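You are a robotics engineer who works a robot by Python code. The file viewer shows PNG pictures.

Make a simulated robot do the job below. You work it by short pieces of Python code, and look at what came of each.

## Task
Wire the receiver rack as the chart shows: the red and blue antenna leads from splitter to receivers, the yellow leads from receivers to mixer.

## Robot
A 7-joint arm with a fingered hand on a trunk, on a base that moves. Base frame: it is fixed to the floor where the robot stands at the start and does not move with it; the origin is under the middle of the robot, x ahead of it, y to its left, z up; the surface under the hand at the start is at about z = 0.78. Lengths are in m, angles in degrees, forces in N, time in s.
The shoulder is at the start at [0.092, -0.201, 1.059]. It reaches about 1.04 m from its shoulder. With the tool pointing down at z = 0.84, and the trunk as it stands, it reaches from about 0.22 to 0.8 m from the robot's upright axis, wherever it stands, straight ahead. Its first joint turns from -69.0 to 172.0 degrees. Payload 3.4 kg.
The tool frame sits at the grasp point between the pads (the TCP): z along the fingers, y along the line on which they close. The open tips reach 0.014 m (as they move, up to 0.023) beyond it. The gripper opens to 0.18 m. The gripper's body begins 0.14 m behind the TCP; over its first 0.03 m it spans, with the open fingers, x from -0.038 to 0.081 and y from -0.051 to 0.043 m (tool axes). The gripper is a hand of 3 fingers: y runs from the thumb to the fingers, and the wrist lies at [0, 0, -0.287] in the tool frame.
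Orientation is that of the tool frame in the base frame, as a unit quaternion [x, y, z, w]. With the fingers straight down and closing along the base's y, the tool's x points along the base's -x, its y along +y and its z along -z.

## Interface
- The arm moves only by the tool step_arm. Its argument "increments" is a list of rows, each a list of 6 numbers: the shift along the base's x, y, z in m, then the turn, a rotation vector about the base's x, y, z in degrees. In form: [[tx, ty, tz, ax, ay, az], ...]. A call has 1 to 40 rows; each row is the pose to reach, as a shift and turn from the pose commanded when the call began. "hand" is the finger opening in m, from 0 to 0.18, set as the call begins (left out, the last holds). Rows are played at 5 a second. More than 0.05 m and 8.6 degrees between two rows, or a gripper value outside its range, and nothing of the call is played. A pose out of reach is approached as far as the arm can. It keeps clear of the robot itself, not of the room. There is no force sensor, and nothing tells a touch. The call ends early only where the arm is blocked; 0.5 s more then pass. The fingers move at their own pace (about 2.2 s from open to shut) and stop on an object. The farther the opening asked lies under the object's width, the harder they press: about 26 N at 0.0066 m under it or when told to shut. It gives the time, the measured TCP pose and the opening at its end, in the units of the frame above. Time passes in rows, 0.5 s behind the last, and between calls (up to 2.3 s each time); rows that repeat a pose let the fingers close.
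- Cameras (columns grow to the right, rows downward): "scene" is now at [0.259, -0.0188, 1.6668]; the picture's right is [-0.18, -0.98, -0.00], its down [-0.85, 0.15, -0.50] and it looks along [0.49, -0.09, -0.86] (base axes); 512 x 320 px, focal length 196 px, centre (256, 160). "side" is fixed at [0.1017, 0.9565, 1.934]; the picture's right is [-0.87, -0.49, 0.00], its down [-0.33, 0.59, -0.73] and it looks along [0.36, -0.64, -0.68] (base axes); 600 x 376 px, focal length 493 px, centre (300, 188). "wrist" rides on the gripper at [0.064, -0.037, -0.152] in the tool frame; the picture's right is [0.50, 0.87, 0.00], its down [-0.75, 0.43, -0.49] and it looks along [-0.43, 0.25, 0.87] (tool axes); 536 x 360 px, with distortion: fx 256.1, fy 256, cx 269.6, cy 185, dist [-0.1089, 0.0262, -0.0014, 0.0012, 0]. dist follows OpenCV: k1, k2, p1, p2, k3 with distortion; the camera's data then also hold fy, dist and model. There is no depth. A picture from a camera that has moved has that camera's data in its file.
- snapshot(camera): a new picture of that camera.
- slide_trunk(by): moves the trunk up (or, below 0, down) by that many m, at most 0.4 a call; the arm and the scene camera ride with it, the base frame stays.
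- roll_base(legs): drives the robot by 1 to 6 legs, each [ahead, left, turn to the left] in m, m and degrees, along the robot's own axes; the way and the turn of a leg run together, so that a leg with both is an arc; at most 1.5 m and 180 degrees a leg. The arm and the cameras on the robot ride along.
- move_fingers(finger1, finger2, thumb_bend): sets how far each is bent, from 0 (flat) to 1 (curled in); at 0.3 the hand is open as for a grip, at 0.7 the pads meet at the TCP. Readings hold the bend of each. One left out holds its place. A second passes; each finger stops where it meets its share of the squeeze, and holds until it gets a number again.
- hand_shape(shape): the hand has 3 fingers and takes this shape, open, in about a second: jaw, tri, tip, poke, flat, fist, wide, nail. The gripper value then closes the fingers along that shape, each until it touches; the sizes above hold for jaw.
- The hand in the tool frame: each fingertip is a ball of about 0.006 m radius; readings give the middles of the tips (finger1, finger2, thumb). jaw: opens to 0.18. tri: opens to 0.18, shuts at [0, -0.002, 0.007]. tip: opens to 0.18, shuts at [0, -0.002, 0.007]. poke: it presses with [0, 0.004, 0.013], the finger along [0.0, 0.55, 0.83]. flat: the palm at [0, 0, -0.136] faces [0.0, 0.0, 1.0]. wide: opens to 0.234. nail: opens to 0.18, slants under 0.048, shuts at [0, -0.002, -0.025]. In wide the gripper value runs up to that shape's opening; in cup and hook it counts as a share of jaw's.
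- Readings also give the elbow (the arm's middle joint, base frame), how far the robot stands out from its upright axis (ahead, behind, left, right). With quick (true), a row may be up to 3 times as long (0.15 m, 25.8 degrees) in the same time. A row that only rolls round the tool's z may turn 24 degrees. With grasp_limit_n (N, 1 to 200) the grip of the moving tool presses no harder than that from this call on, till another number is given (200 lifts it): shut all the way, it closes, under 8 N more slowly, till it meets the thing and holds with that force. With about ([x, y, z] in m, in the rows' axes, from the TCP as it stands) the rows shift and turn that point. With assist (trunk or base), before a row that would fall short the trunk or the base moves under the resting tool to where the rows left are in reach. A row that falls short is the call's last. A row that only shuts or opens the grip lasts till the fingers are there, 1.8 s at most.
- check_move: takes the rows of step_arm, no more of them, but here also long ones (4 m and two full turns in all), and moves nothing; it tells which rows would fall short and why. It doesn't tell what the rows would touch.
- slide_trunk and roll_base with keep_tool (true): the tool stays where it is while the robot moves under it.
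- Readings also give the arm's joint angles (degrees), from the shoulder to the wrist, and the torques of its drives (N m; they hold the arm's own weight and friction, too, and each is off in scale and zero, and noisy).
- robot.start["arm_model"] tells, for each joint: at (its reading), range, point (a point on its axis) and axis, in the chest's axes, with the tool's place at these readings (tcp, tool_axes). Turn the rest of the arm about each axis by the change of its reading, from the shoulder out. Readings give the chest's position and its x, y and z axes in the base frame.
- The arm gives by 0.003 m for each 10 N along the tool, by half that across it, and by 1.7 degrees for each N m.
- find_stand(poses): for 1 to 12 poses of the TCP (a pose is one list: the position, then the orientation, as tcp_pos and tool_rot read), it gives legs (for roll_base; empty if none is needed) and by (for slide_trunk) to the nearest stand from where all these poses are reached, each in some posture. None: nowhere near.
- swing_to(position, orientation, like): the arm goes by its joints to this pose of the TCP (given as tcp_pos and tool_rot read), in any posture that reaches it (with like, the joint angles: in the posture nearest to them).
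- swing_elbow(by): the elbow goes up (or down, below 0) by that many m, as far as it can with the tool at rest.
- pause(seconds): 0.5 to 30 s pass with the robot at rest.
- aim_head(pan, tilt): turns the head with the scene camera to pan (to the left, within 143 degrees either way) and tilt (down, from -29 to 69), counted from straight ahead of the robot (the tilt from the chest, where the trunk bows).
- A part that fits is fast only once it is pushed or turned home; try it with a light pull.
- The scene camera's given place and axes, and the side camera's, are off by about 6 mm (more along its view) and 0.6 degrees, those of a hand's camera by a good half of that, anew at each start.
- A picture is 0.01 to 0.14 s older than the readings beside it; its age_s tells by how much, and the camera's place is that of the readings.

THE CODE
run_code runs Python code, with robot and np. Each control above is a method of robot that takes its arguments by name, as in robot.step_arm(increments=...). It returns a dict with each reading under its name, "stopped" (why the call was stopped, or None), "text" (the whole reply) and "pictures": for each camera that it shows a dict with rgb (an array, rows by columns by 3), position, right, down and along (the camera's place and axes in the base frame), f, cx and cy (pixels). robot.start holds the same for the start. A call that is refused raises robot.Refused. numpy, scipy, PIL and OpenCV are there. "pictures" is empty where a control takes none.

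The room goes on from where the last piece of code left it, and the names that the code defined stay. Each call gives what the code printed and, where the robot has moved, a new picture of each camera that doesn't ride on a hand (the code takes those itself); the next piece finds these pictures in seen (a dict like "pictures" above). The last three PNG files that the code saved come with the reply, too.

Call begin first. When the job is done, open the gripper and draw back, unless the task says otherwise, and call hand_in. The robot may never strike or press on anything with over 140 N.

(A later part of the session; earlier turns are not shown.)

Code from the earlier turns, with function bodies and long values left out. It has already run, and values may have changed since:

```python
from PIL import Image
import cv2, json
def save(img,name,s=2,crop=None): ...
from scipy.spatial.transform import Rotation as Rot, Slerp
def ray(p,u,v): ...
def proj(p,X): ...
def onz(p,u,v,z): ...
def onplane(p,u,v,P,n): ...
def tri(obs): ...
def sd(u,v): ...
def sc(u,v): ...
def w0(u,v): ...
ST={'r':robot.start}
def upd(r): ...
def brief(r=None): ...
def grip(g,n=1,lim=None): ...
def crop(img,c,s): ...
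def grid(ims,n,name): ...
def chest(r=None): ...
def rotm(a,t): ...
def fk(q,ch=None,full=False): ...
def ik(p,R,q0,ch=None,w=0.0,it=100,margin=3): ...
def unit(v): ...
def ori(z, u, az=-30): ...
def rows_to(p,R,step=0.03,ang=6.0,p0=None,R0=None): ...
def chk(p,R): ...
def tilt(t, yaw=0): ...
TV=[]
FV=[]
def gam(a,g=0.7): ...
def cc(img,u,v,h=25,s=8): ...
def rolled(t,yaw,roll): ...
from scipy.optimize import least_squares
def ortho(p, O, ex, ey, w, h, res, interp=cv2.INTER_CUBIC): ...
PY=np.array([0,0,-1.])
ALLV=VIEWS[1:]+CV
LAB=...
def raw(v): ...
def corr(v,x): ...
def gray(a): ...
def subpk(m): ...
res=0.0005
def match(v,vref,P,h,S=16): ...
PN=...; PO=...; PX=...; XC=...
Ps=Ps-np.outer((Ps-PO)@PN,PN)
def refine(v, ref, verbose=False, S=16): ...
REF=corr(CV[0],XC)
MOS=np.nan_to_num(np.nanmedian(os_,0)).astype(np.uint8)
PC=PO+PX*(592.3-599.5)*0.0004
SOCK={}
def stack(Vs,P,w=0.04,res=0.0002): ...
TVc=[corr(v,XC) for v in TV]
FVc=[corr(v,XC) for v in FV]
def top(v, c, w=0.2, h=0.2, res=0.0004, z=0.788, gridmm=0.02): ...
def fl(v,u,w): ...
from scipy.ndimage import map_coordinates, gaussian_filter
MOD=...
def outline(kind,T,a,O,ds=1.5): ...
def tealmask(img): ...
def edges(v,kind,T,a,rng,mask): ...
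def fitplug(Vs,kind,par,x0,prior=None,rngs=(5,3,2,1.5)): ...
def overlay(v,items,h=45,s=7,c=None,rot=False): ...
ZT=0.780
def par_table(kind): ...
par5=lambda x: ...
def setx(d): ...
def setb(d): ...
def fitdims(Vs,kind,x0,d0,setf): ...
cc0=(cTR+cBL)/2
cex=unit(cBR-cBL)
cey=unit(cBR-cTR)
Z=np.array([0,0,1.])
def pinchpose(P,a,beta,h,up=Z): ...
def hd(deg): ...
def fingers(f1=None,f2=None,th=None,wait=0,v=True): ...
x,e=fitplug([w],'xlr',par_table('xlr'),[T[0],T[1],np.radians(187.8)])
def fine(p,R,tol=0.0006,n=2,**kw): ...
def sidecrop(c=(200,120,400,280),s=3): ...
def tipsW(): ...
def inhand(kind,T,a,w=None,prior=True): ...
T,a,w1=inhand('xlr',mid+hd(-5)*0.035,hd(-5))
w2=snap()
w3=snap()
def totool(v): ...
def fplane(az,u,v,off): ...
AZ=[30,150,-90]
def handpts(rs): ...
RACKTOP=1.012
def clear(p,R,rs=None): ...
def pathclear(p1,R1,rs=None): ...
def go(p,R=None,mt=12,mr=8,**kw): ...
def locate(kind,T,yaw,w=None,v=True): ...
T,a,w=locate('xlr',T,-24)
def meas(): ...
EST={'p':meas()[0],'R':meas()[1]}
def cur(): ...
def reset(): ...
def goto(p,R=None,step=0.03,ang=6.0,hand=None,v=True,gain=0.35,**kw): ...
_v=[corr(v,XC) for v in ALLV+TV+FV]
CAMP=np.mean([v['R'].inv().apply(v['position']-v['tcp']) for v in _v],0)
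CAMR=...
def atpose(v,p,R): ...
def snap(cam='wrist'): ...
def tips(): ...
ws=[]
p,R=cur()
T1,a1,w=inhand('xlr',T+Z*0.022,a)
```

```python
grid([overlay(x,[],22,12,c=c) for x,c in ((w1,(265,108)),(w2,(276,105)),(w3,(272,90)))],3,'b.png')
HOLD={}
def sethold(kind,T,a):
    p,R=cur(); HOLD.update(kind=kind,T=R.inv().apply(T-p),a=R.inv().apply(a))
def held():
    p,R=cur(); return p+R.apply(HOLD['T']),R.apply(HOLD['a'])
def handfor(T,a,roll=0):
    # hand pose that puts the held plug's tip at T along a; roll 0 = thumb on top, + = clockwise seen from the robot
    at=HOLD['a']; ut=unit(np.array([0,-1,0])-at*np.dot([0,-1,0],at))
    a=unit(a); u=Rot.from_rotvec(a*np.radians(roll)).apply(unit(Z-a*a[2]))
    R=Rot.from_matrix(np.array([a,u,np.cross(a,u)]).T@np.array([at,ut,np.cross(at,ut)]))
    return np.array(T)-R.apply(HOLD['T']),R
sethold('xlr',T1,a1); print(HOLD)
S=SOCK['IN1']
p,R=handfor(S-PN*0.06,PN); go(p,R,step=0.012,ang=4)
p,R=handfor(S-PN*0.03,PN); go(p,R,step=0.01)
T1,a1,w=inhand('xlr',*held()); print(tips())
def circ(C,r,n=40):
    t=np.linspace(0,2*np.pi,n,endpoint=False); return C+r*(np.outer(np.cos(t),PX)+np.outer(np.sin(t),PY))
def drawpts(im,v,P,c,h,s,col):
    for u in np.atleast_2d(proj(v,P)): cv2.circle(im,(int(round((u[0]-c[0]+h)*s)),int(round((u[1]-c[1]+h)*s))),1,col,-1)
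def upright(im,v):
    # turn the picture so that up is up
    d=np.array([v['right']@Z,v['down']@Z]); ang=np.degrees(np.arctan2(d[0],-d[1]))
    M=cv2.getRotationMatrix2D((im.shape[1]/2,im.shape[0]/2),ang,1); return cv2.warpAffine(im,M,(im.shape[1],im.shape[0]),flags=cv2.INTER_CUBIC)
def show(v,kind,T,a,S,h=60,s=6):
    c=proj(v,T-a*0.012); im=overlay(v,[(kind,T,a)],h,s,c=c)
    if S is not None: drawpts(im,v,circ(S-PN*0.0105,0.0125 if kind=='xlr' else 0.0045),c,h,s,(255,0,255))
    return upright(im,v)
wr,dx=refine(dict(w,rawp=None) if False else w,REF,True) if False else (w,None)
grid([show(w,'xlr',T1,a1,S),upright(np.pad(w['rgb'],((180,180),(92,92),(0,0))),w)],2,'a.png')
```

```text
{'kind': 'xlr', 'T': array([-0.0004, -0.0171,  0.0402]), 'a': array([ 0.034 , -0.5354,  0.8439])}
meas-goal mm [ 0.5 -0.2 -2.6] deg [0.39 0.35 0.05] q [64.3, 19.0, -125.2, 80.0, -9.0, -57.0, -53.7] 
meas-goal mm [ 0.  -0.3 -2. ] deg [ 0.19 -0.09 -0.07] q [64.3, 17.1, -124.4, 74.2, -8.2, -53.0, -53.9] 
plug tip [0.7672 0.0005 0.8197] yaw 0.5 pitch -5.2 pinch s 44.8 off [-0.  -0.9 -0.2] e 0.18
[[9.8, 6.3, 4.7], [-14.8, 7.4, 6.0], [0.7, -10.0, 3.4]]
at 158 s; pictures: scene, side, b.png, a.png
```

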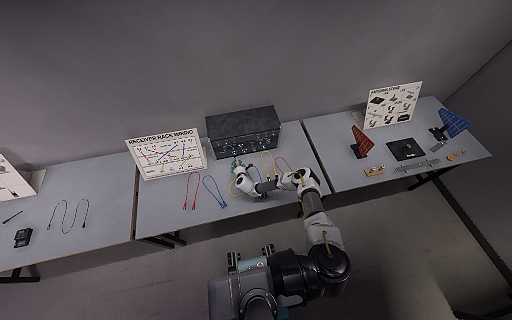

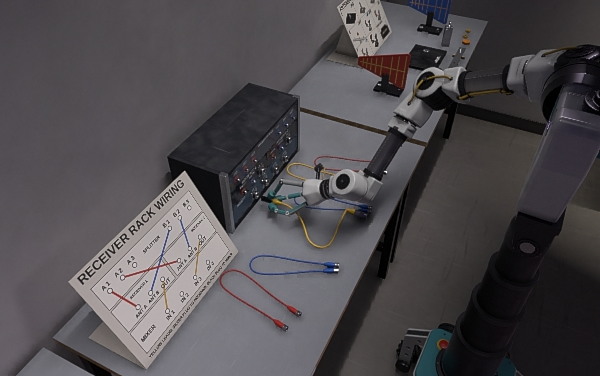

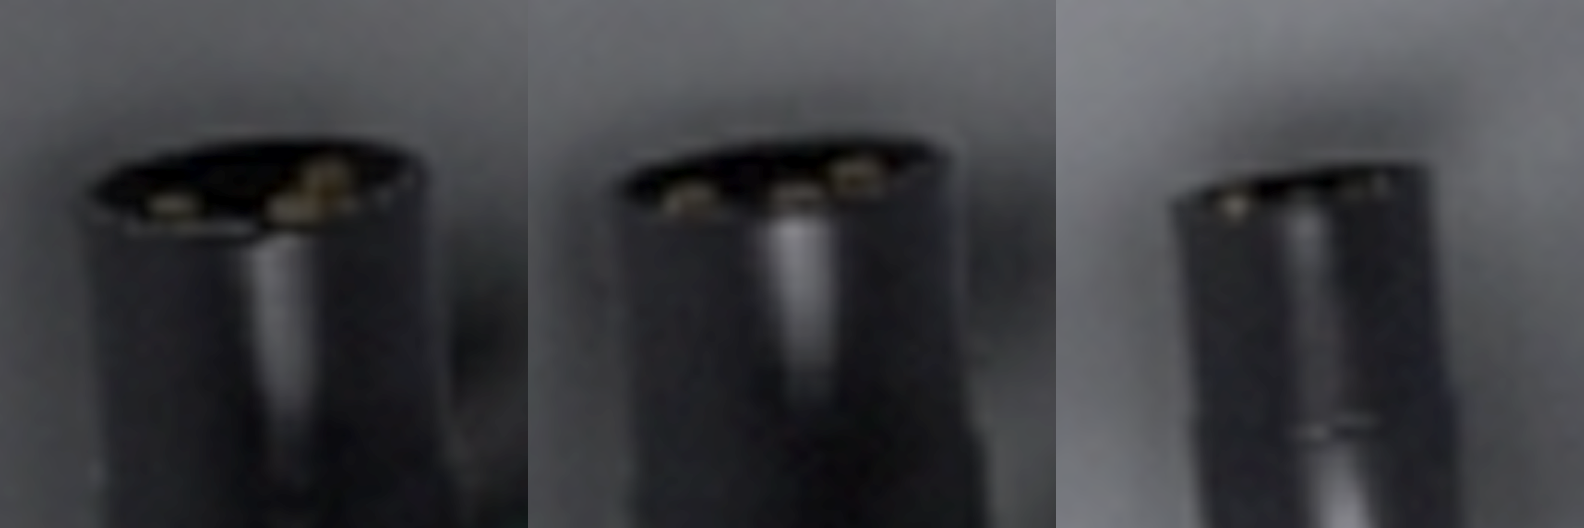

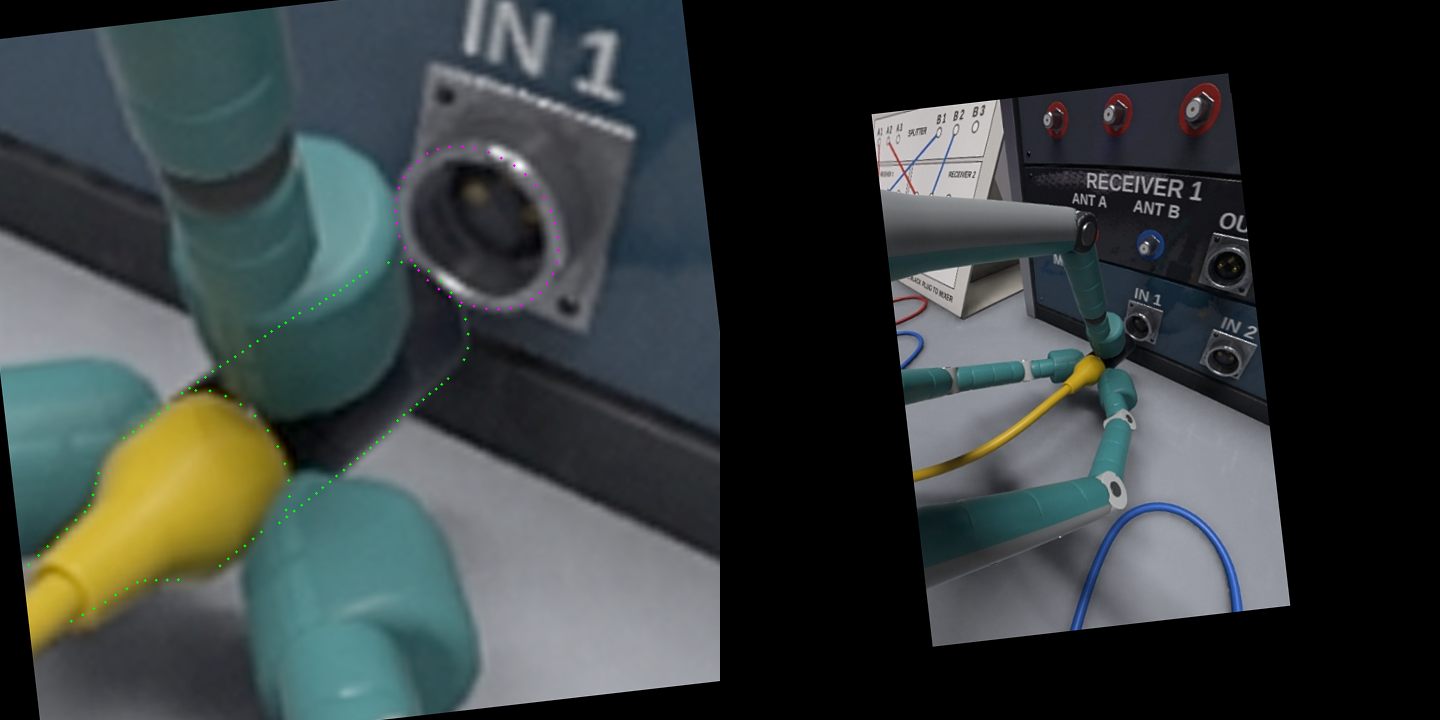

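```python
MOSG=gray(MOS)
def mospatch(P,w,h,res):
    nx,ny=int(round(w/res)),int(round(h/res))
    u0=(P-PO)@PX/0.0004+599.5; v0=(P-PO)@PY/0.0004+299.5
    gx,gy=np.meshgrid((np.arange(nx)-(nx-1)/2)*res/0.0004+u0,(np.arange(ny)-(ny-1)/2)*res/0.0004+v0)
    return cv2.remap(MOSG,gx.astype(np.float32),gy.astype(np.float32),cv2.INTER_CUBIC)
LP=[]
for P,(u_,v_,h) in zip(Ps,LAB):
    if h>30: LP+=[(P-PX*h*0.00025,h//2+2),(P+PX*h*0.00025,h//2+2)]
    else: LP.append((P,h))
def localize(v,S=12,verbose=True,update=True):
    P=[];U=[]
    for Q,h in LP:
        Tm=mospatch(Q,2*h*res,24*res,res); I=gray(ortho(v,Q,PX,PY,(2*h+2*S)*res,(24+2*S)*res,res))
        if (I[S:-S,S:-S]==0).mean()>0.01: continue
        pk,mx=subpk(cv2.matchTemplate(I,Tm,cv2.TM_CCOEFF_NORMED))
        if pk is None or mx<0.82: continue
        d=(pk-S)*res; P.append(Q); U.append(proj(v,Q+PX*d[0]+PY*d[1]))
    if len(P)<2:
        if verbose: print('labels',len(P))
        return v
    P=np.array(P);U=np.array(U); p0,R0=v['tcp'],v['R']
    mk=lambda x: atpose(v,p0+x[:3],Rot.from_rotvec(x[3:])*R0)
    f=lambda x: np.r_[((proj(mk(x),P)-U)/0.25).ravel(),x[:3]/0.001,x[3:]/np.radians(0.3)]
    s=least_squares(f,np.zeros(6),loss='soft_l1',x_scale=0.001)
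    if verbose: print('labels',len(P),'dp',(s.x[:3]*1000).round(1),'dr',np.degrees(s.x[3:]).round(2),'rms %.2f'%(s.fun[:-6].std()*0.25))
    q=mk(s.x)
    if update: EST['p'],EST['R']=q['tcp'].copy(),q['R']
    return q
def rel(T,a,S):
    d=T-S; return 'out %.1f right %.1f up %.1f | yaw %.1f pitch %.1f'%(-d@PN*1000,d@PX*1000,d[2]*1000,np.degrees(np.arctan2(-a@PX,a@PN)),np.degrees(np.arcsin(a[2])))
def look(name,prior=True):
    w=localize(snap()); T,a,w=inhand(HOLD['kind'],*held(),w=w,prior=prior); sethold(HOLD['kind'],T,a)
    print('  ',name,rel(T,a,SOCK[name]),'| hold',(HOLD['T']*1000).round(1),HOLD['a'].round(3)); return T,a,w
T1,a1,wA=look('IN1')
upd(robot.pause(seconds=5)); print(tips())
T1,a1,wB=look('IN1')
grid([show(wA,'xlr',T1,a1,S),show(wB,'xlr',T1,a1,S)],2,'a.png')
```

```text
labels 9 dp [ 0.4  0.7 -0.2] dr [-0.03  0.13 -0.05] rms 0.04
plug tip [0.7674 0.0011 0.8196] yaw 0.3 pitch -5.2 pinch s 44.5 off [-0.  -0.9 -0.2] e 0.20
   IN1 out 27.5 right -0.4 up -6.2 | yaw -2.3 pitch -5.2 | hold [ -0.1 -13.8  44.8] [ 0.074 -0.458  0.886]
[[9.8, 6.3, 4.7], [-13.1, 8.1, 5.9], [0.4, -10.3, 5.1]]
labels 9 dp [-0.1 -0.1  0. ] dr [ 0.02  0.02 -0.  ] rms 0.03
plug tip [0.7684 0.0002 0.8203] yaw -0.8 pitch -3.6 pinch s 45.6 off [-0.  -1.8 -0.1] e 0.17
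   IN1 out 26.6 right 0.5 up -5.5 | yaw -3.4 pitch -3.6 | hold [  0.8 -14.9  45.2] [ 0.093 -0.482  0.871]
at 163 s; pictures: scene, side, a.png
```

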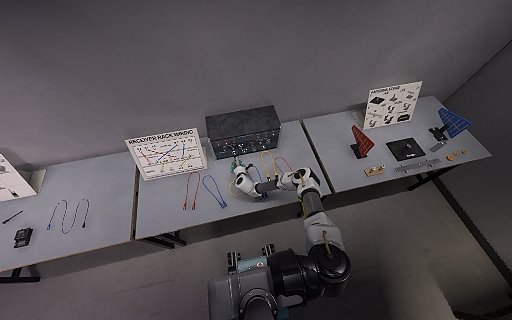

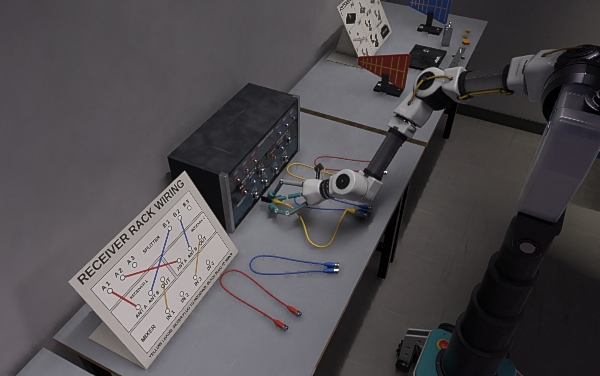

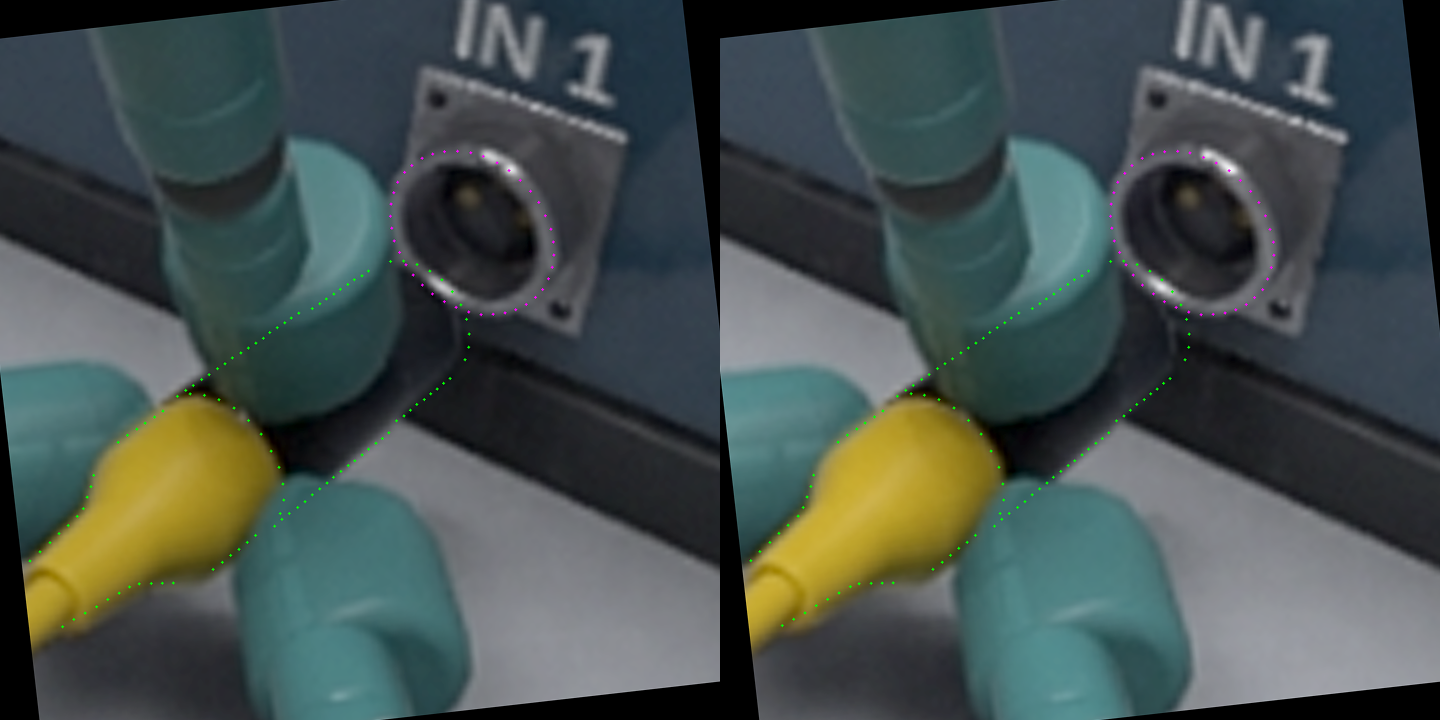

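```python
def setx2(d):
    L,Lt,ry,ds,rt1,rt2=d
    MOD['xlr']=dict(seg=[(1,9,14,9),(16.5,9.5,41,9.5),(44,ry,51,ry),(54+ds,ry-0.9,58.5+ds,5.6),(61.5+ds,rt1,70.5,rt2)],ring=[(0,9,'tip'),(L,9.3,'mid'),(Lt,rt2,'mid')],R=9.5)
x=fitdims([TVc[0],TVc[1],FVc[2]],'xlr',[0.5436,-0.2537,0.7897,np.radians(182.2),0],[42,72,9,0,4.8,3.8],setx2)
def par(x):
    setx2(np.r_[42,x[3:]*1000]); return par_table('xlr')(x)
x,e=fitplug([ws[0]],'xlr',par,np.r_[0.694,-0.0435,np.radians(-27),np.array([72,9,0,4.8,3.8])/1000],rngs=(4,2.5,2,1.5)); print(x[:2],np.degrees(x[2]),x[3:]*1000,e)
T0,a0=par(x)
grid([overlay(ws[0],[('xlr',T0,a0)],50,8,rot=True),overlay(ws[2],[],50,8,c=(275,165),rot=True),overlay(wB,[],50,8,c=(275,165),rot=True)],2,'a.png')
```

```text
Traceback (most recent call last):
  File "code34", line 5, in <module>
    x=fitdims([TVc[0],TVc[1],FVc[2]],'xlr',[0.5436,-0.2537,0.7897,np.radians(182.2),0],[42,72,9,0,4.8,3.8],setx2)
  File "code22", line 11, in fitdims
    x,e=fitplug(Vs,kind,par,np.r_[x0,np.array(d0)/1000],rngs=(4,2.5,2,1.5))
        ~~~~~~~^^^^^^^^^^^^^^^^^^^^^^^^^^^^^^^^^^^^^^^^^^^^^^^^^^^^^^^^^^^^
  File "code21", line 54, in fitplug
    s=least_squares(f,x,loss='cauchy',f_scale=0.5,x_scale=np.where(np.arange(len(x))<99,0.001,1),max_nfev=15); x=s.x
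  File "code21", line 51, in f
    P,_,_=outline(kind,T,a,v['position']); o.append(((proj(v,P)-q)*n).sum(1)*w)
                                                      ~~~~~~~~~^~
ValueError: operands could not be broadcast together with shapes (115,2) (117,2)
at 163 s; pictures: none, as the robot has not moved
```

```python
def outline(kind,T,a,O,ds=1.5):
    M=MOD[kind]
    d=T-O; dp=d-a*np.dot(d,a); L=np.linalg.norm(dp); e1=-dp/L; e2=np.cross(a,e1)
    ss=[];rr=[];kk=[]
    for i,(s0,r0,s1,r1) in enumerate(M['seg']):
        t=np.linspace(0,1,14 if i==1 else 7); ss.append(s0+(s1-s0)*t); rr.append(r0+(r1-r0)*t); kk.append(np.full(len(t),(r1-r0)/(s1-s0)))
    s=np.tile(np.concatenate(ss),2)/1000; r=np.tile(np.concatenate(rr),2)/1000; k=np.tile(np.concatenate(kk),2); sg=np.repeat([1,-1],len(s)//2)
    c=np.clip((r+k*(a@d-s))/L,-1,1); e=np.outer(c,e1)+np.outer(sg*np.sqrt(1-c*c),e2)
    P=[T-np.outer(s,a)+r[:,None]*e]; N=[(e+np.outer(k,a))/np.sqrt(1+k*k)[:,None]]; S=[s*1000]
    front=np.dot(a,d)<0; ph=np.radians(np.linspace(-65,65,13))
    for s,r,kd in M['ring']:
        e=np.outer((-1 if (kd=='tip' and front) else 1)*np.cos(ph),e1)+np.outer(np.sin(ph),e2); X=T-a*s/1000+e*r/1000
        n=np.cross(np.cross(a,e),X-O); P.append(X); N.append(n/np.linalg.norm(n,axis=1)[:,None]); S.append(np.full(len(ph),-1-s))
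    return np.vstack(P),np.vstack(N),np.concatenate(S)
x=fitdims([TVc[0],TVc[1],FVc[2]],'xlr',[0.5436,-0.2537,0.7897,np.radians(182.2),0],[42,72,9,0,4.8,3.8],setx2)
def par(x):
    setx2(np.r_[42,x[3:]*1000]); return par_table('xlr')(x)
x,e=fitplug([ws[0]],'xlr',par,np.r_[0.694,-0.0435,np.radians(-27),np.array([72,9,0,4.8,3.8])/1000],rngs=(4,2.5,2,1.5)); print(x[:2],np.degrees(x[2]),x[3:]*1000,e)
T0,a0=par(x)
grid([overlay(ws[0],[('xlr',T0,a0)],50,7,c=(270,165),rot=True),overlay(ws[1],[],50,7,c=(270,165),rot=True),overlay(ws[2],[],50,7,c=(270,165),rot=True),overlay(wB,[],50,7,c=(270,165),rot=True)],2,'a.png')
```

```text
xlr [ 0.5438 -0.2536  0.7901] [182.1589  -0.2911] [42.27 72.01  8.84  1.32  4.89  3.75] 0.24581242405562848
[ 0.6965 -0.0437] -28.40144126490069 [72.8857  9.2908  1.5646  5.1207  4.3177] 0.26916468534862176
at 163 s; pictures: a.png
```

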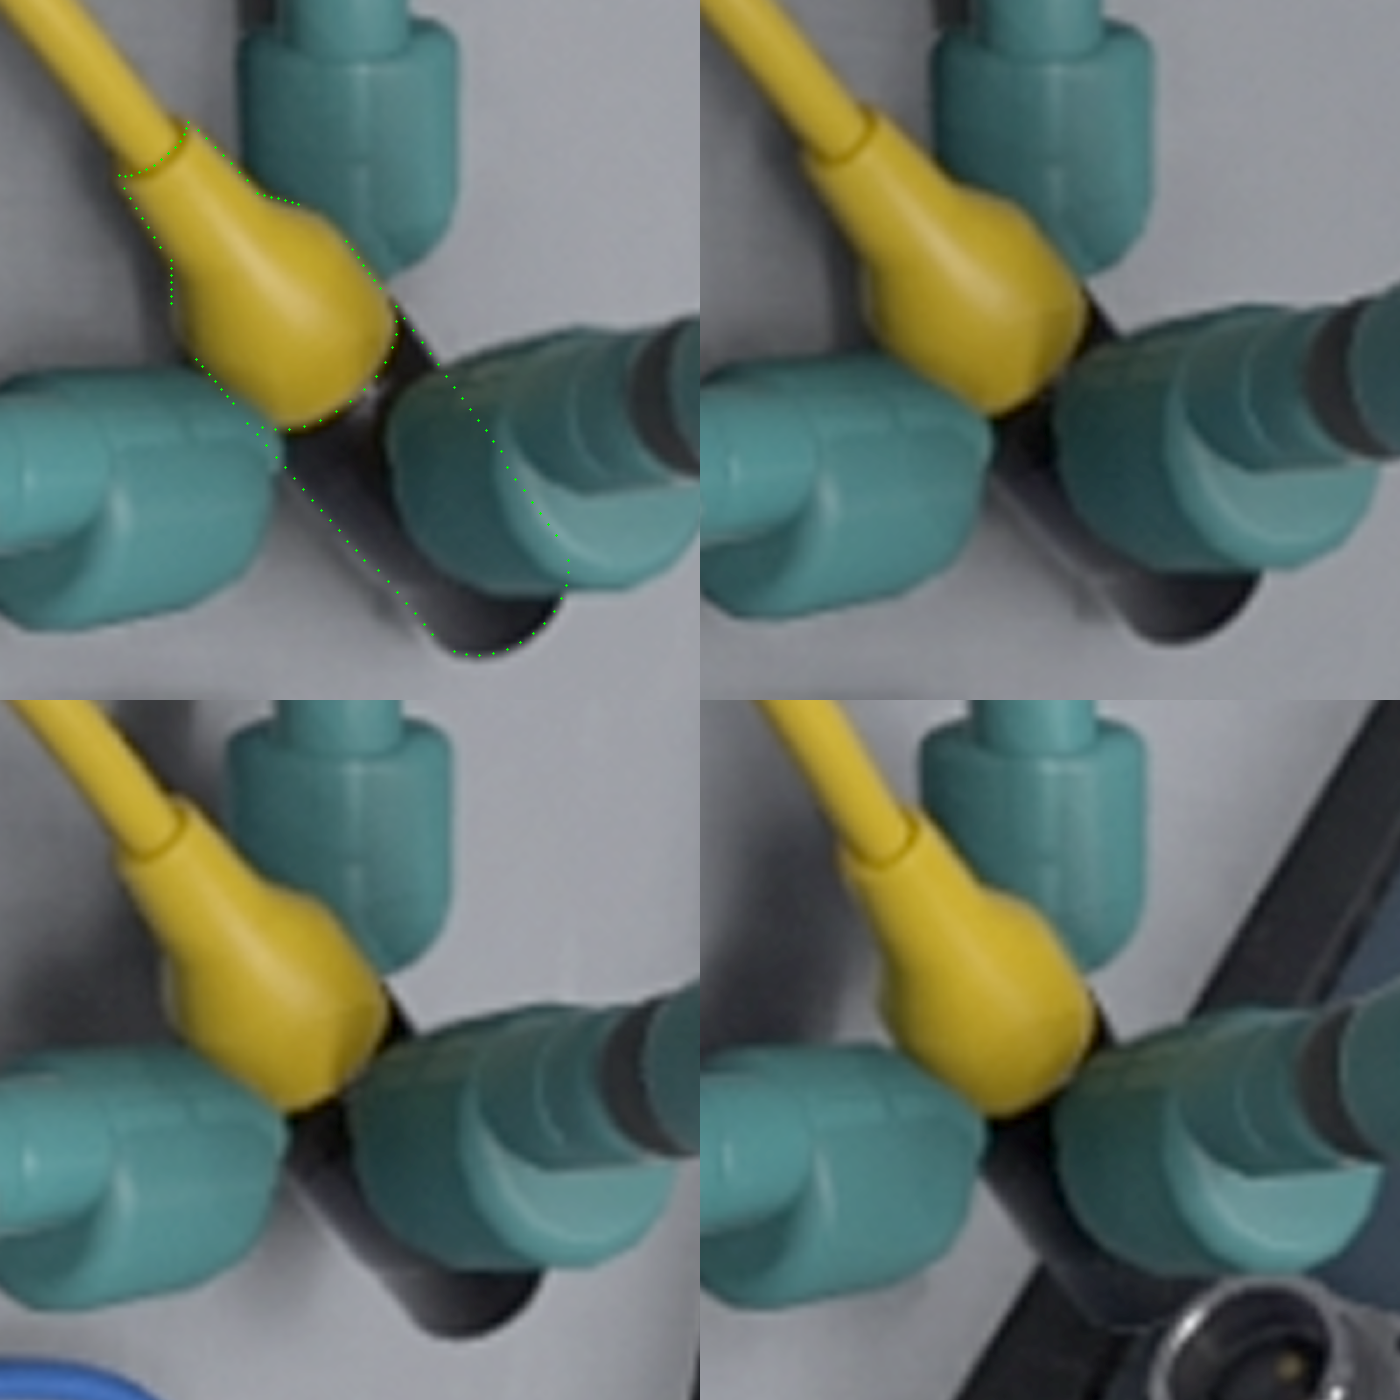

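```python
MOD['xlr']=dict(seg=[(1,9,14,9),(16.5,9.5,41,9.5),(44,9.05,51.5,9.05),(55,8.2,60,5.6),(62.8,4.95,70.5,4.1)],ring=[(0,9,'tip'),(42,9.3,'mid'),(72,3.9,'mid')],R=9.5)
def edges(v,kind,T,a,rng,mask):
    P,N,S=outline(kind,T,a,v['position'])
    uv=proj(v,P); n=proj(v,P+N*1e-4)-uv; n/=np.linalg.norm(n,axis=1)[:,None]
    t=np.arange(-rng-0.5,rng+0.51,0.25)
    tg=np.stack([-n[:,1],n[:,0]],1); img=v['rgb'].astype(float); pr=0
    for o in (-0.7,0,0.7):
        pts=(uv+o*tg)[:,None]+n[:,None]*t[None,:,None]
        pr=pr+np.stack([map_coordinates(img[...,c],[pts[...,1],pts[...,0]],order=1,mode='nearest') for c in range(3)],-1)/3
    g=np.linalg.norm(pr[:,4:]-pr[:,:-4],axis=-1); tt=t[2:-2]
    lum=pr.mean((1,2)); 
    tail=S<-44
    if tail.any():
        L=pr[tail].sum(-1); Lp=np.pad(L,((0,0),(3,3)),mode='edge')
        g[tail]=np.maximum(np.minimum(Lp[:,:-10],Lp[:,10:])-L[:,2:-2],0)
    gw=g*np.exp(-0.5*(tt/rng)**2)
    k=gw.argmax(1); off=np.zeros(len(k))
    for i in range(len(k)):
        sl=slice(max(0,k[i]-3),k[i]+4); w=np.maximum(g[i,sl]-0.5*g[i,k[i]],0)+1e-9; off[i]=(w*tt[sl]).sum()/w.sum()
    q=uv+n*off[:,None]; st=g[np.arange(len(k)),k]*np.clip(90/lum,1,2.5)
    ok=(st>9)&(uv[:,0]>2)&(uv[:,0]<533)&(uv[:,1]>2)&(uv[:,1]<357)
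    # hidden if the plug's own side of the edge is finger colour
    inn=np.where((S<0)[:,None],q,q-n*2.0)
    sgn=np.sign(((proj(v,T-a*0.03)-q)*n).sum(1)); inn=np.where((S==-1)[:,None],q+n*2.0*sgn[:,None],inn)
    ok&=~mask[np.clip(inn[:,1].round().astype(int),0,359),np.clip(inn[:,0].round().astype(int),0,535)]
    return q,n,ok*np.minimum(1,st/30)
def tealmask(img):
    f=cv2.GaussianBlur(img.astype(np.float32),(0,0),0.7); r,g,b=f[...,0],f[...,1],f[...,2]
    m=(g>r*1.22+3)&(b>r*1.18+2)&(g>b*0.94)
    return cv2.dilate(cv2.morphologyEx(m.astype(np.uint8),cv2.MORPH_OPEN,np.ones((3,3))),np.ones((3,3)))>0
def showfit(v,kind,T,a,S=None,h=50,s=8):
    c=proj(v,T-a*(0.028 if kind=='xlr' else 0.015)); im=overlay(v,[],h,s,c=c)
    q,n,w=edges(v,kind,T,a,1.5,tealmask(v['rgb'])); uv=proj(v,outline(kind,T,a,v['position'])[0])
    for u,ww in zip(uv,w): cv2.circle(im,(int(round((u[0]-c[0]+h)*s)),int(round((u[1]-c[1]+h)*s))),1,(0,255,0) if ww>0 else (255,120,0),-1)
    if S is not None: drawpts(im,v,circ(S-PN*0.0105,0.0125 if kind=='xlr' else 0.0045),c,h,s,(255,0,255))
    return upright(im,v)
T1,a1=held()
for pr in (True,False):
    T2,a2,_=inhand('xlr',T1-a1*0.002,a1,w=wB,prior=pr); print(rel(T2,a2,S))
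T2,a2,_=inhand('xlr',T1-a1*0.002,a1,w=wB); sethold('xlr',T2,a2)
Image.fromarray(showfit(wB,'xlr',T2,a2,S,55,9)).save('a.png')
```

```text
plug tip [0.7689 0.0008 0.8196] yaw 0.2 pitch -4.2 pinch s 46.2 off [ 0.  -1.7  0.1] e 0.30
out 26.1 right -0.1 up -6.2 | yaw -2.4 pitch -4.2
plug tip [0.7695 0.001  0.8192] yaw -0.1 pitch -4.0 pinch s 46.8 off [ 0.  -2.1  0.7] e 0.29
out 25.5 right -0.3 up -6.6 | yaw -2.7 pitch -4.0
plug tip [0.7689 0.0008 0.8196] yaw 0.2 pitch -4.2 pinch s 46.2 off [ 0.  -1.7  0.1] e 0.30
at 163 s; pictures: a.png
```

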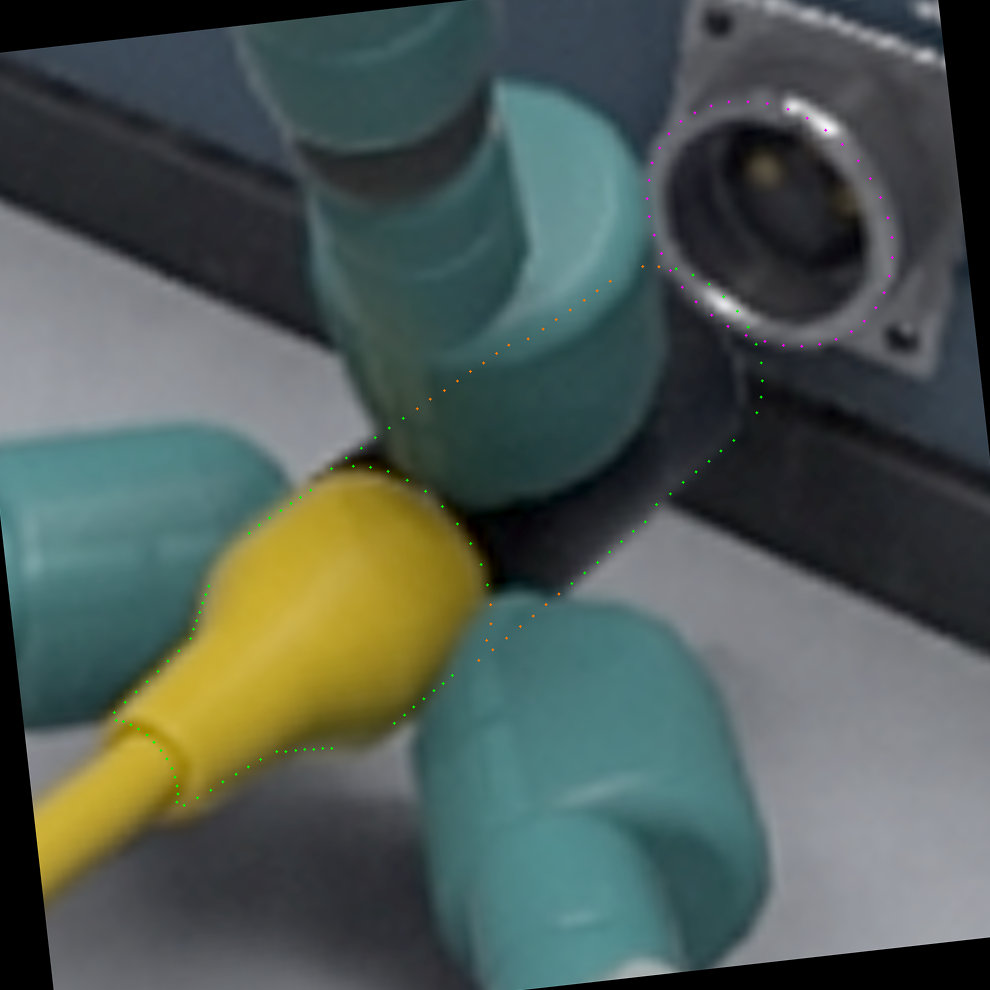

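```python
MOD['xlr']['ring'][2]=(73.0,3.1,'mid')
p,R=handfor(S-PN*0.058,PN); go(p,R,step=0.01,ang=3)
T1,a1,w=look('IN1')
T1,a1,w=look('IN1')
T2,a2,_=inhand('xlr',T1,a1,w=w,prior=False); print(rel(T2,a2,S)); print(tips())
Image.fromarray(showfit(w,'xlr',T1,a1,S,55,9)).save('a.png')
```

```text
meas-goal mm [ 0.3 -0.9 -0.1] deg [-0.08 -0.03 -0.05] q [62.0, 20.6, -124.7, 78.7, -18.5, -56.5, -49.4] 
labels 11 dp [-0.5  1.6  0.3] dr [0.06 0.03 0.1 ] rms 0.05
plug tip [0.7333 0.0012 0.8247] yaw 6.2 pitch -5.0 pinch s 42.9 off [-0.3  0.2 -2.8] e 0.23
   IN1 out 61.6 right -2.1 up -1.1 | yaw 3.5 pitch -5.0 | hold [ -0.8 -11.9  43.8] [ 0.02  -0.394  0.919]
labels 11 dp [-0.1  0.   0. ] dr [ 0.    0.02 -0.02] rms 0.04
plug tip [0.7334 0.0013 0.8247] yaw 6.0 pitch -4.9 pinch s 43.0 off [-0.2  0.1 -2.6] e 0.23
   IN1 out 61.5 right -2.2 up -1.1 | yaw 3.4 pitch -4.9 | hold [ -0.8 -11.9  44. ] [ 0.022 -0.396  0.918]
plug tip [0.7323 0.0008 0.8254] yaw 6.5 pitch -5.4 pinch s 41.8 off [-0.4  0.8 -3.7] e 0.19
out 62.7 right -1.7 up -0.4 | yaw 3.9 pitch -5.4
[[9.6, 7.0, 5.2], [-13.1, 8.1, 5.9], [0.4, -10.3, 5.1]]
at 164 s; pictures: scene, side, a.png
```

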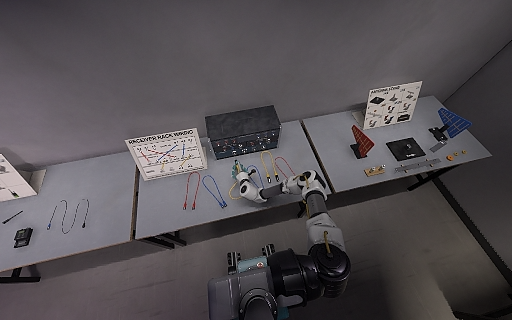

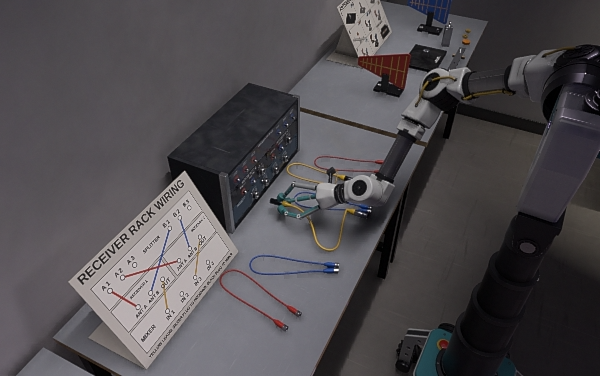

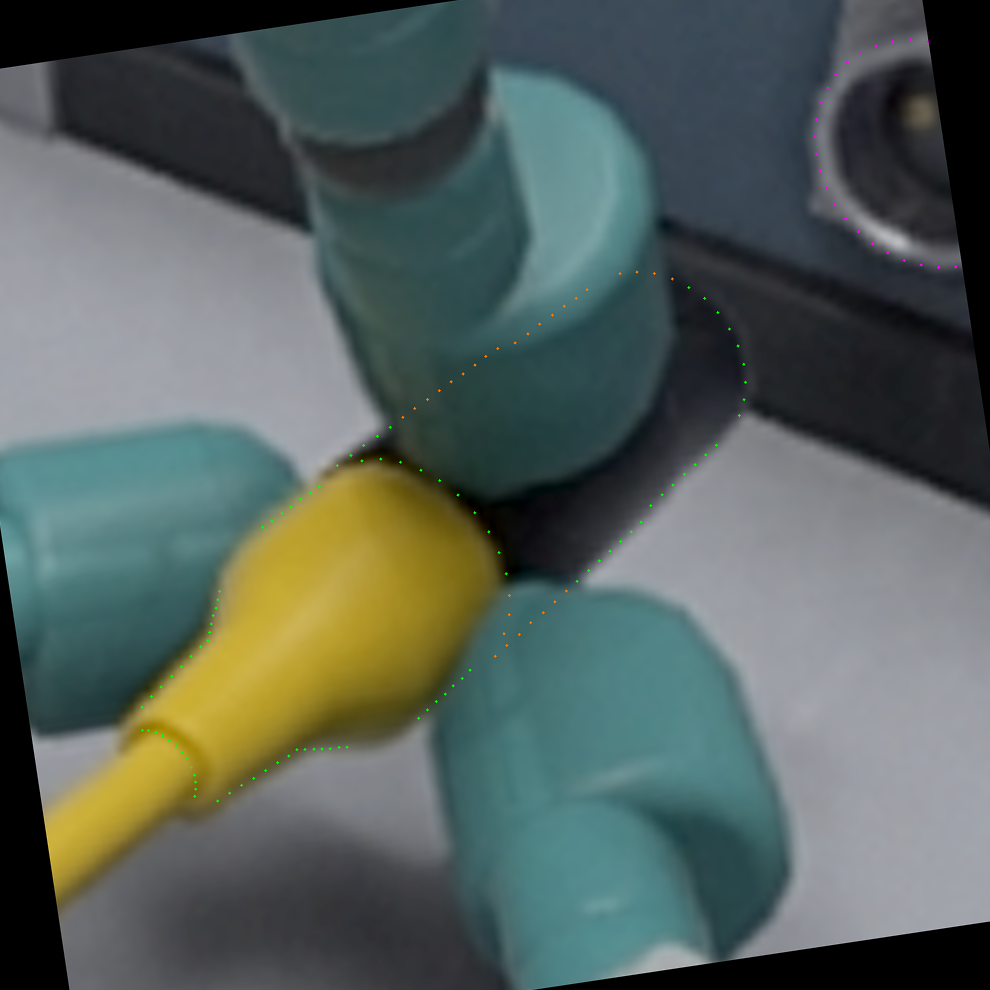

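```python
res_=[]
for ring in ((72,3.9),(72,3.3),(71,3.5)):
    MOD['xlr']['ring'][2]=(*ring,'mid')
    for dy in (-4,4):
        a_=Rot.from_euler('z',dy,degrees=True).apply(a1)
        T2,a2,_=inhand('xlr',T1-a1*0.043+a_*0.043,a_,w=w); print('    ',ring,rel(T2,a2,S)); res_.append((T2,a2))
MOD['xlr']['ring'][2]=(72,3.5,'mid')
T2,a2,_=inhand('xlr',T1,a1,w=w)
Image.fromarray(showfit(w,'xlr',T2,a2,S,55,9)).save('a.png')
tp=tipsW()
for q in tp: d=q-T2; print('s %.1f dist %.1f'%(-d@a2*1000,np.linalg.norm(d-a2*(d@a2))*1000))
```

```text
plug tip [0.7331 0.001  0.8253] yaw 5.6 pitch -3.8 pinch s 42.7 off [-0.2  0.  -2.4] e 0.23
     (72, 3.9) out 61.9 right -1.9 up -0.5 | yaw 3.0 pitch -3.8
plug tip [0.7331 0.001  0.8253] yaw 5.6 pitch -3.8 pinch s 42.7 off [-0.2  0.  -2.4] e 0.19
     (72, 3.9) out 61.8 right -1.9 up -0.5 | yaw 3.0 pitch -3.8
plug tip [0.7334 0.0012 0.8249] yaw 5.6 pitch -4.1 pinch s 43.1 off [-0.2 -0.1 -2.3] e 0.22
     (72, 3.3) out 61.5 right -2.1 up -0.9 | yaw 3.0 pitch -4.1
plug tip [0.7334 0.0012 0.8249] yaw 5.6 pitch -4.1 pinch s 43.1 off [-0.2 -0.1 -2.3] e 0.22
     (72, 3.3) out 61.5 right -2.1 up -0.9 | yaw 3.0 pitch -4.1
plug tip [0.7324 0.0006 0.8259] yaw 5.5 pitch -3.6 pinch s 42.0 off [-0.2  0.3 -2.8] e 0.21
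     (71, 3.5) out 62.5 right -1.5 up 0.1 | yaw 2.9 pitch -3.6
plug tip [ 0.7347 -0.0025  0.8311] yaw 0.5 pitch 4.0 pinch s 44.5 off [ 0.2 -0.2 -2.3] e 0.24
     (71, 3.5) out 60.4 right 1.7 up 5.3 | yaw -2.1 pitch 4.0
plug tip [0.7333 0.0011 0.825 ] yaw 5.6 pitch -4.0 pinch s 43.0 off [-0.2 -0.1 -2.3] e 0.22
s 42.8 dist 11.6
s 43.2 dist 11.6
s 36.0 dist 14.3
at 164 s; pictures: a.png
```

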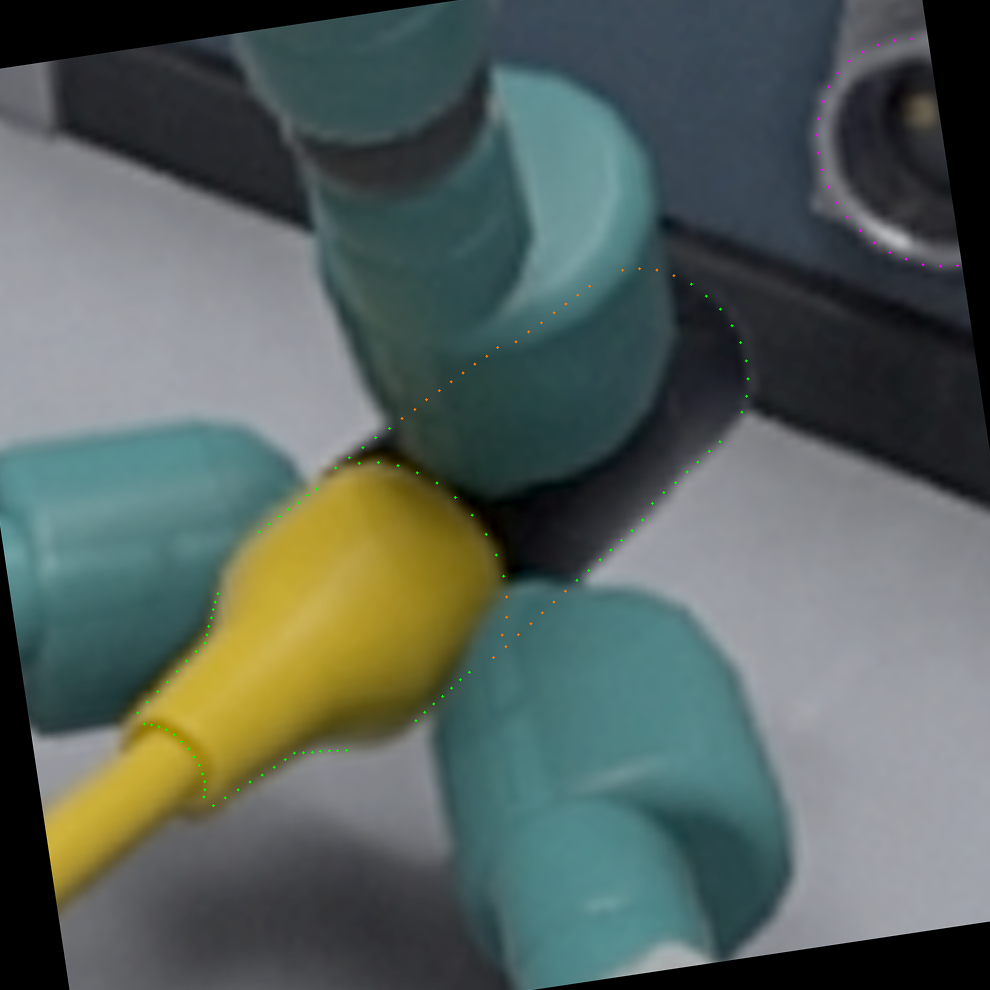

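```python
sethold('xlr',T2,a2)
def tau(): return np.array(ST['r']['joint torques'])
def force(t0,P=None):
    pp,RR,pts,axs=fk(ST['r']['joint angles'],full=True)
    if P is not None: pp=pp+(P-cur()[0])
    J=np.cross(axs,pp-pts); W=1/np.array([.5,.5,.3,.3,.1,.1,.05])
    F=np.linalg.lstsq(J*W[:,None],(tau()-t0)*W,rcond=None)[0]   # force the hand exerts
    return np.array([F@PN,F@PX,F[2]])
def push(name,outs,roll=0,off=(0,0),fmax=25,t0=None,pics=None,tiltv=None):
    S=SOCK[name]+PX*off[0]/1000+Z*off[1]/1000
    for o in outs:
        p,R=handfor(S-PN*o/1000,PN if tiltv is None else tiltv,roll); r=goto(p,R,step=0.004,v=False,gain=0.0)
        if t0 is None: t0=tau()
        F=force(t0,held()[0]); pm,_=meas()
        print('out',o,'F(in,right,up)',F.round(1),'lag',(np.array([(p-pm)@PN,(p-pm)@PX,(p-pm)[2]])*1000).round(1),tips(),r['stopped'] or '')
        if pics is not None: pics.append(snap())
        if np.linalg.norm(F)>fmax or r['stopped']: break
    return t0
p,R=handfor(S-PN*0.04,PN); go(p,R,step=0.01,ang=3)
T1,a1,w=look('IN1')
p,R=handfor(S-PN*0.02,PN); go(p,R,step=0.008,ang=3)
w=localize(snap()); print(rel(*held(),S))
pics=[]
t0=push('IN1',[16,14,12,10,8,6],pics=pics,fmax=12)
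grid([showfit(w,'xlr',*[w['tcp']+w['R'].apply(HOLD['T']),w['R'].apply(HOLD['a'])],S,55,6),showfit(pics[-1],'xlr',*held(),S,55,6)],2,'a.png')
```

```text
meas-goal mm [-0.1 -0.8 -0. ] deg [ 0.22 -0.09  0.23] q [59.8, 17.0, -124.1, 71.7, -20.0, -58.8, -47.9] 
labels 12 dp [-0.4 -0.1 -0. ] dr [0.04 0.01 0.1 ] rms 0.06
plug tip [ 0.7549 -0.0002  0.8255] yaw 2.6 pitch -0.2 pinch s 43.3 off [-0.  -0.2 -2.2] e 0.28
   IN1 out 40.1 right 0.3 up -0.3 | yaw 0.0 pitch -0.2 | hold [ -0.6 -12.1  44.2] [ 0.032 -0.406  0.913]
meas-goal mm [ 0.7 -2.5 -0.3] deg [ 0.13 -0.29 -0.06] q [59.8, 15.5, -123.6, 67.1, -20.0, -55.8, -47.2] 
labels 10 dp [ 0.7  0.  -0.2] dr [-0.09 -0.05  0.01] rms 0.07
out 19.1 right 0.9 up -0.1 | yaw -0.0 pitch 0.2
out 16 F(in,right,up) [0. 0. 0.] lag [ 0.2 -2.4 -1. ] [[9.6, 7.0, 5.2], [-13.1, 8.1, 5.9], [0.4, -10.3, 5.1]] 
out 14 F(in,right,up) [ 0.5 -0.1 -0.3] lag [-1.  -0.1 -0.4] [[9.6, 7.0, 5.2], [-13.1, 8.1, 5.9], [0.4, -10.3, 5.1]] 
out 12 F(in,right,up) [-0.1 -0.2 -0.2] lag [ 0.2 -1.7 -0.5] [[9.6, 7.0, 5.2], [-13.1, 8.1, 5.9], [0.4, -10.3, 5.1]] 
out 10 F(in,right,up) [ 1.7 -0.5 -0.7] lag [ 0.9 -2.3 -0.5] [[9.6, 7.0, 5.2], [-13.1, 8.1, 5.9], [0.4, -10.3, 5.1]] 
out 8 F(in,right,up) [ 5.  -0.2 -1.5] lag [ 2.3 -0.8 -1.1] [[9.6, 7.0, 5.2], [-13.1, 8.1, 5.9], [0.4, -10.3, 5.1]] 
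out 6 F(in,right,up) [ 6.9 -0.7 -1.3] lag [ 3.8 -0.4 -0.6] [[9.6, 7.0, 5.2], [-13.2, 9.7, 6.2], [0.0, -8.9, 4.7]]
at 172 s; pictures: scene, side, a.png
```

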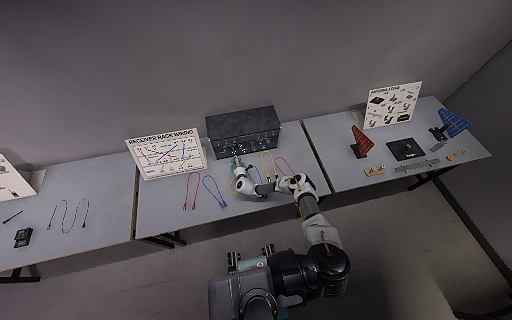

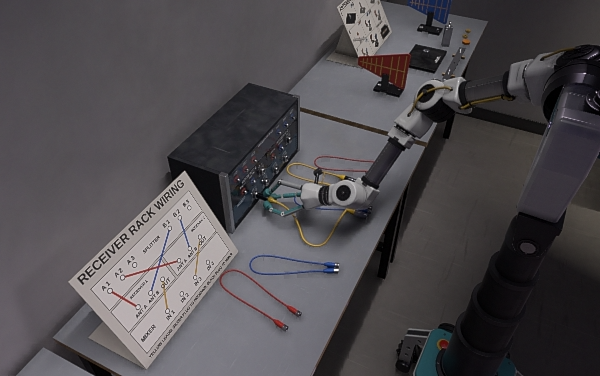

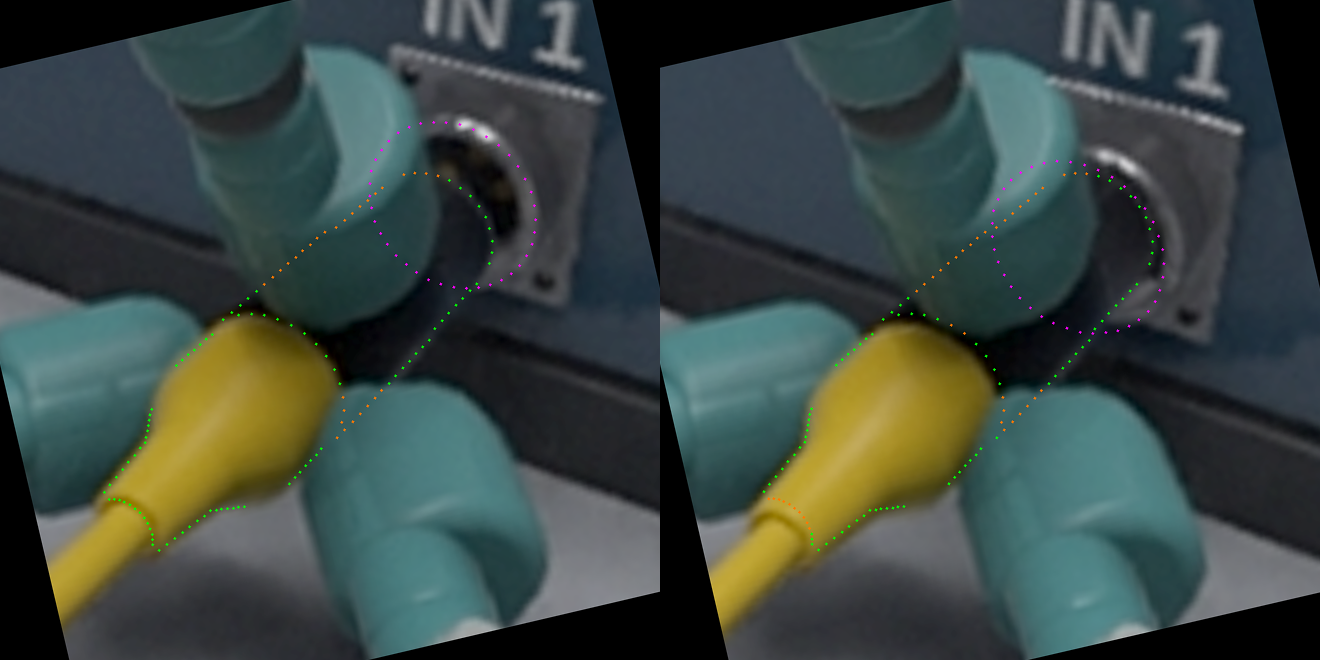

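```python
pc,Rc=cur()
w=localize(snap(),update=False)
Th=w['tcp']+w['R'].apply(HOLD['T']); ah=w['R'].apply(HOLD['a'])
T2,a2,_=inhand('xlr',Th,ah,w=w,prior=False); print(rel(T2,a2,S))
def zoomsock(w,S,h=30,s=14,draw=True):
    c=proj(w,S-PN*0.012); im=overlay(w,[],h,s,c=c); im=gam(im,0.8).copy()
    if draw:
        drawpts(im,w,circ(S-PN*0.0105,0.0128),c,h,s,(255,0,255)); drawpts(im,w,circ(S-PN*0.0105,0.009),c,h,s,(0,255,0))
    return upright(im,w)
grid([zoomsock(w,S),zoomsock(w,S,draw=False)],2,'a.png')
Image.fromarray(sidecrop((235,170,305,230),14)).save('b.png')
```

```text
labels 9 dp [-3.1  0.5 -0.2] dr [-0.07 -0.04 -0.01] rms 0.07
plug tip [0.7875 0.0012 0.8274] yaw -0.3 pitch 5.3 pinch s 42.3 off [ 0.1 -1.9 -0.7] e 0.32
out 7.5 right 0.4 up 1.6 | yaw -2.9 pitch 5.3
at 172 s; pictures: a.png, b.png
```

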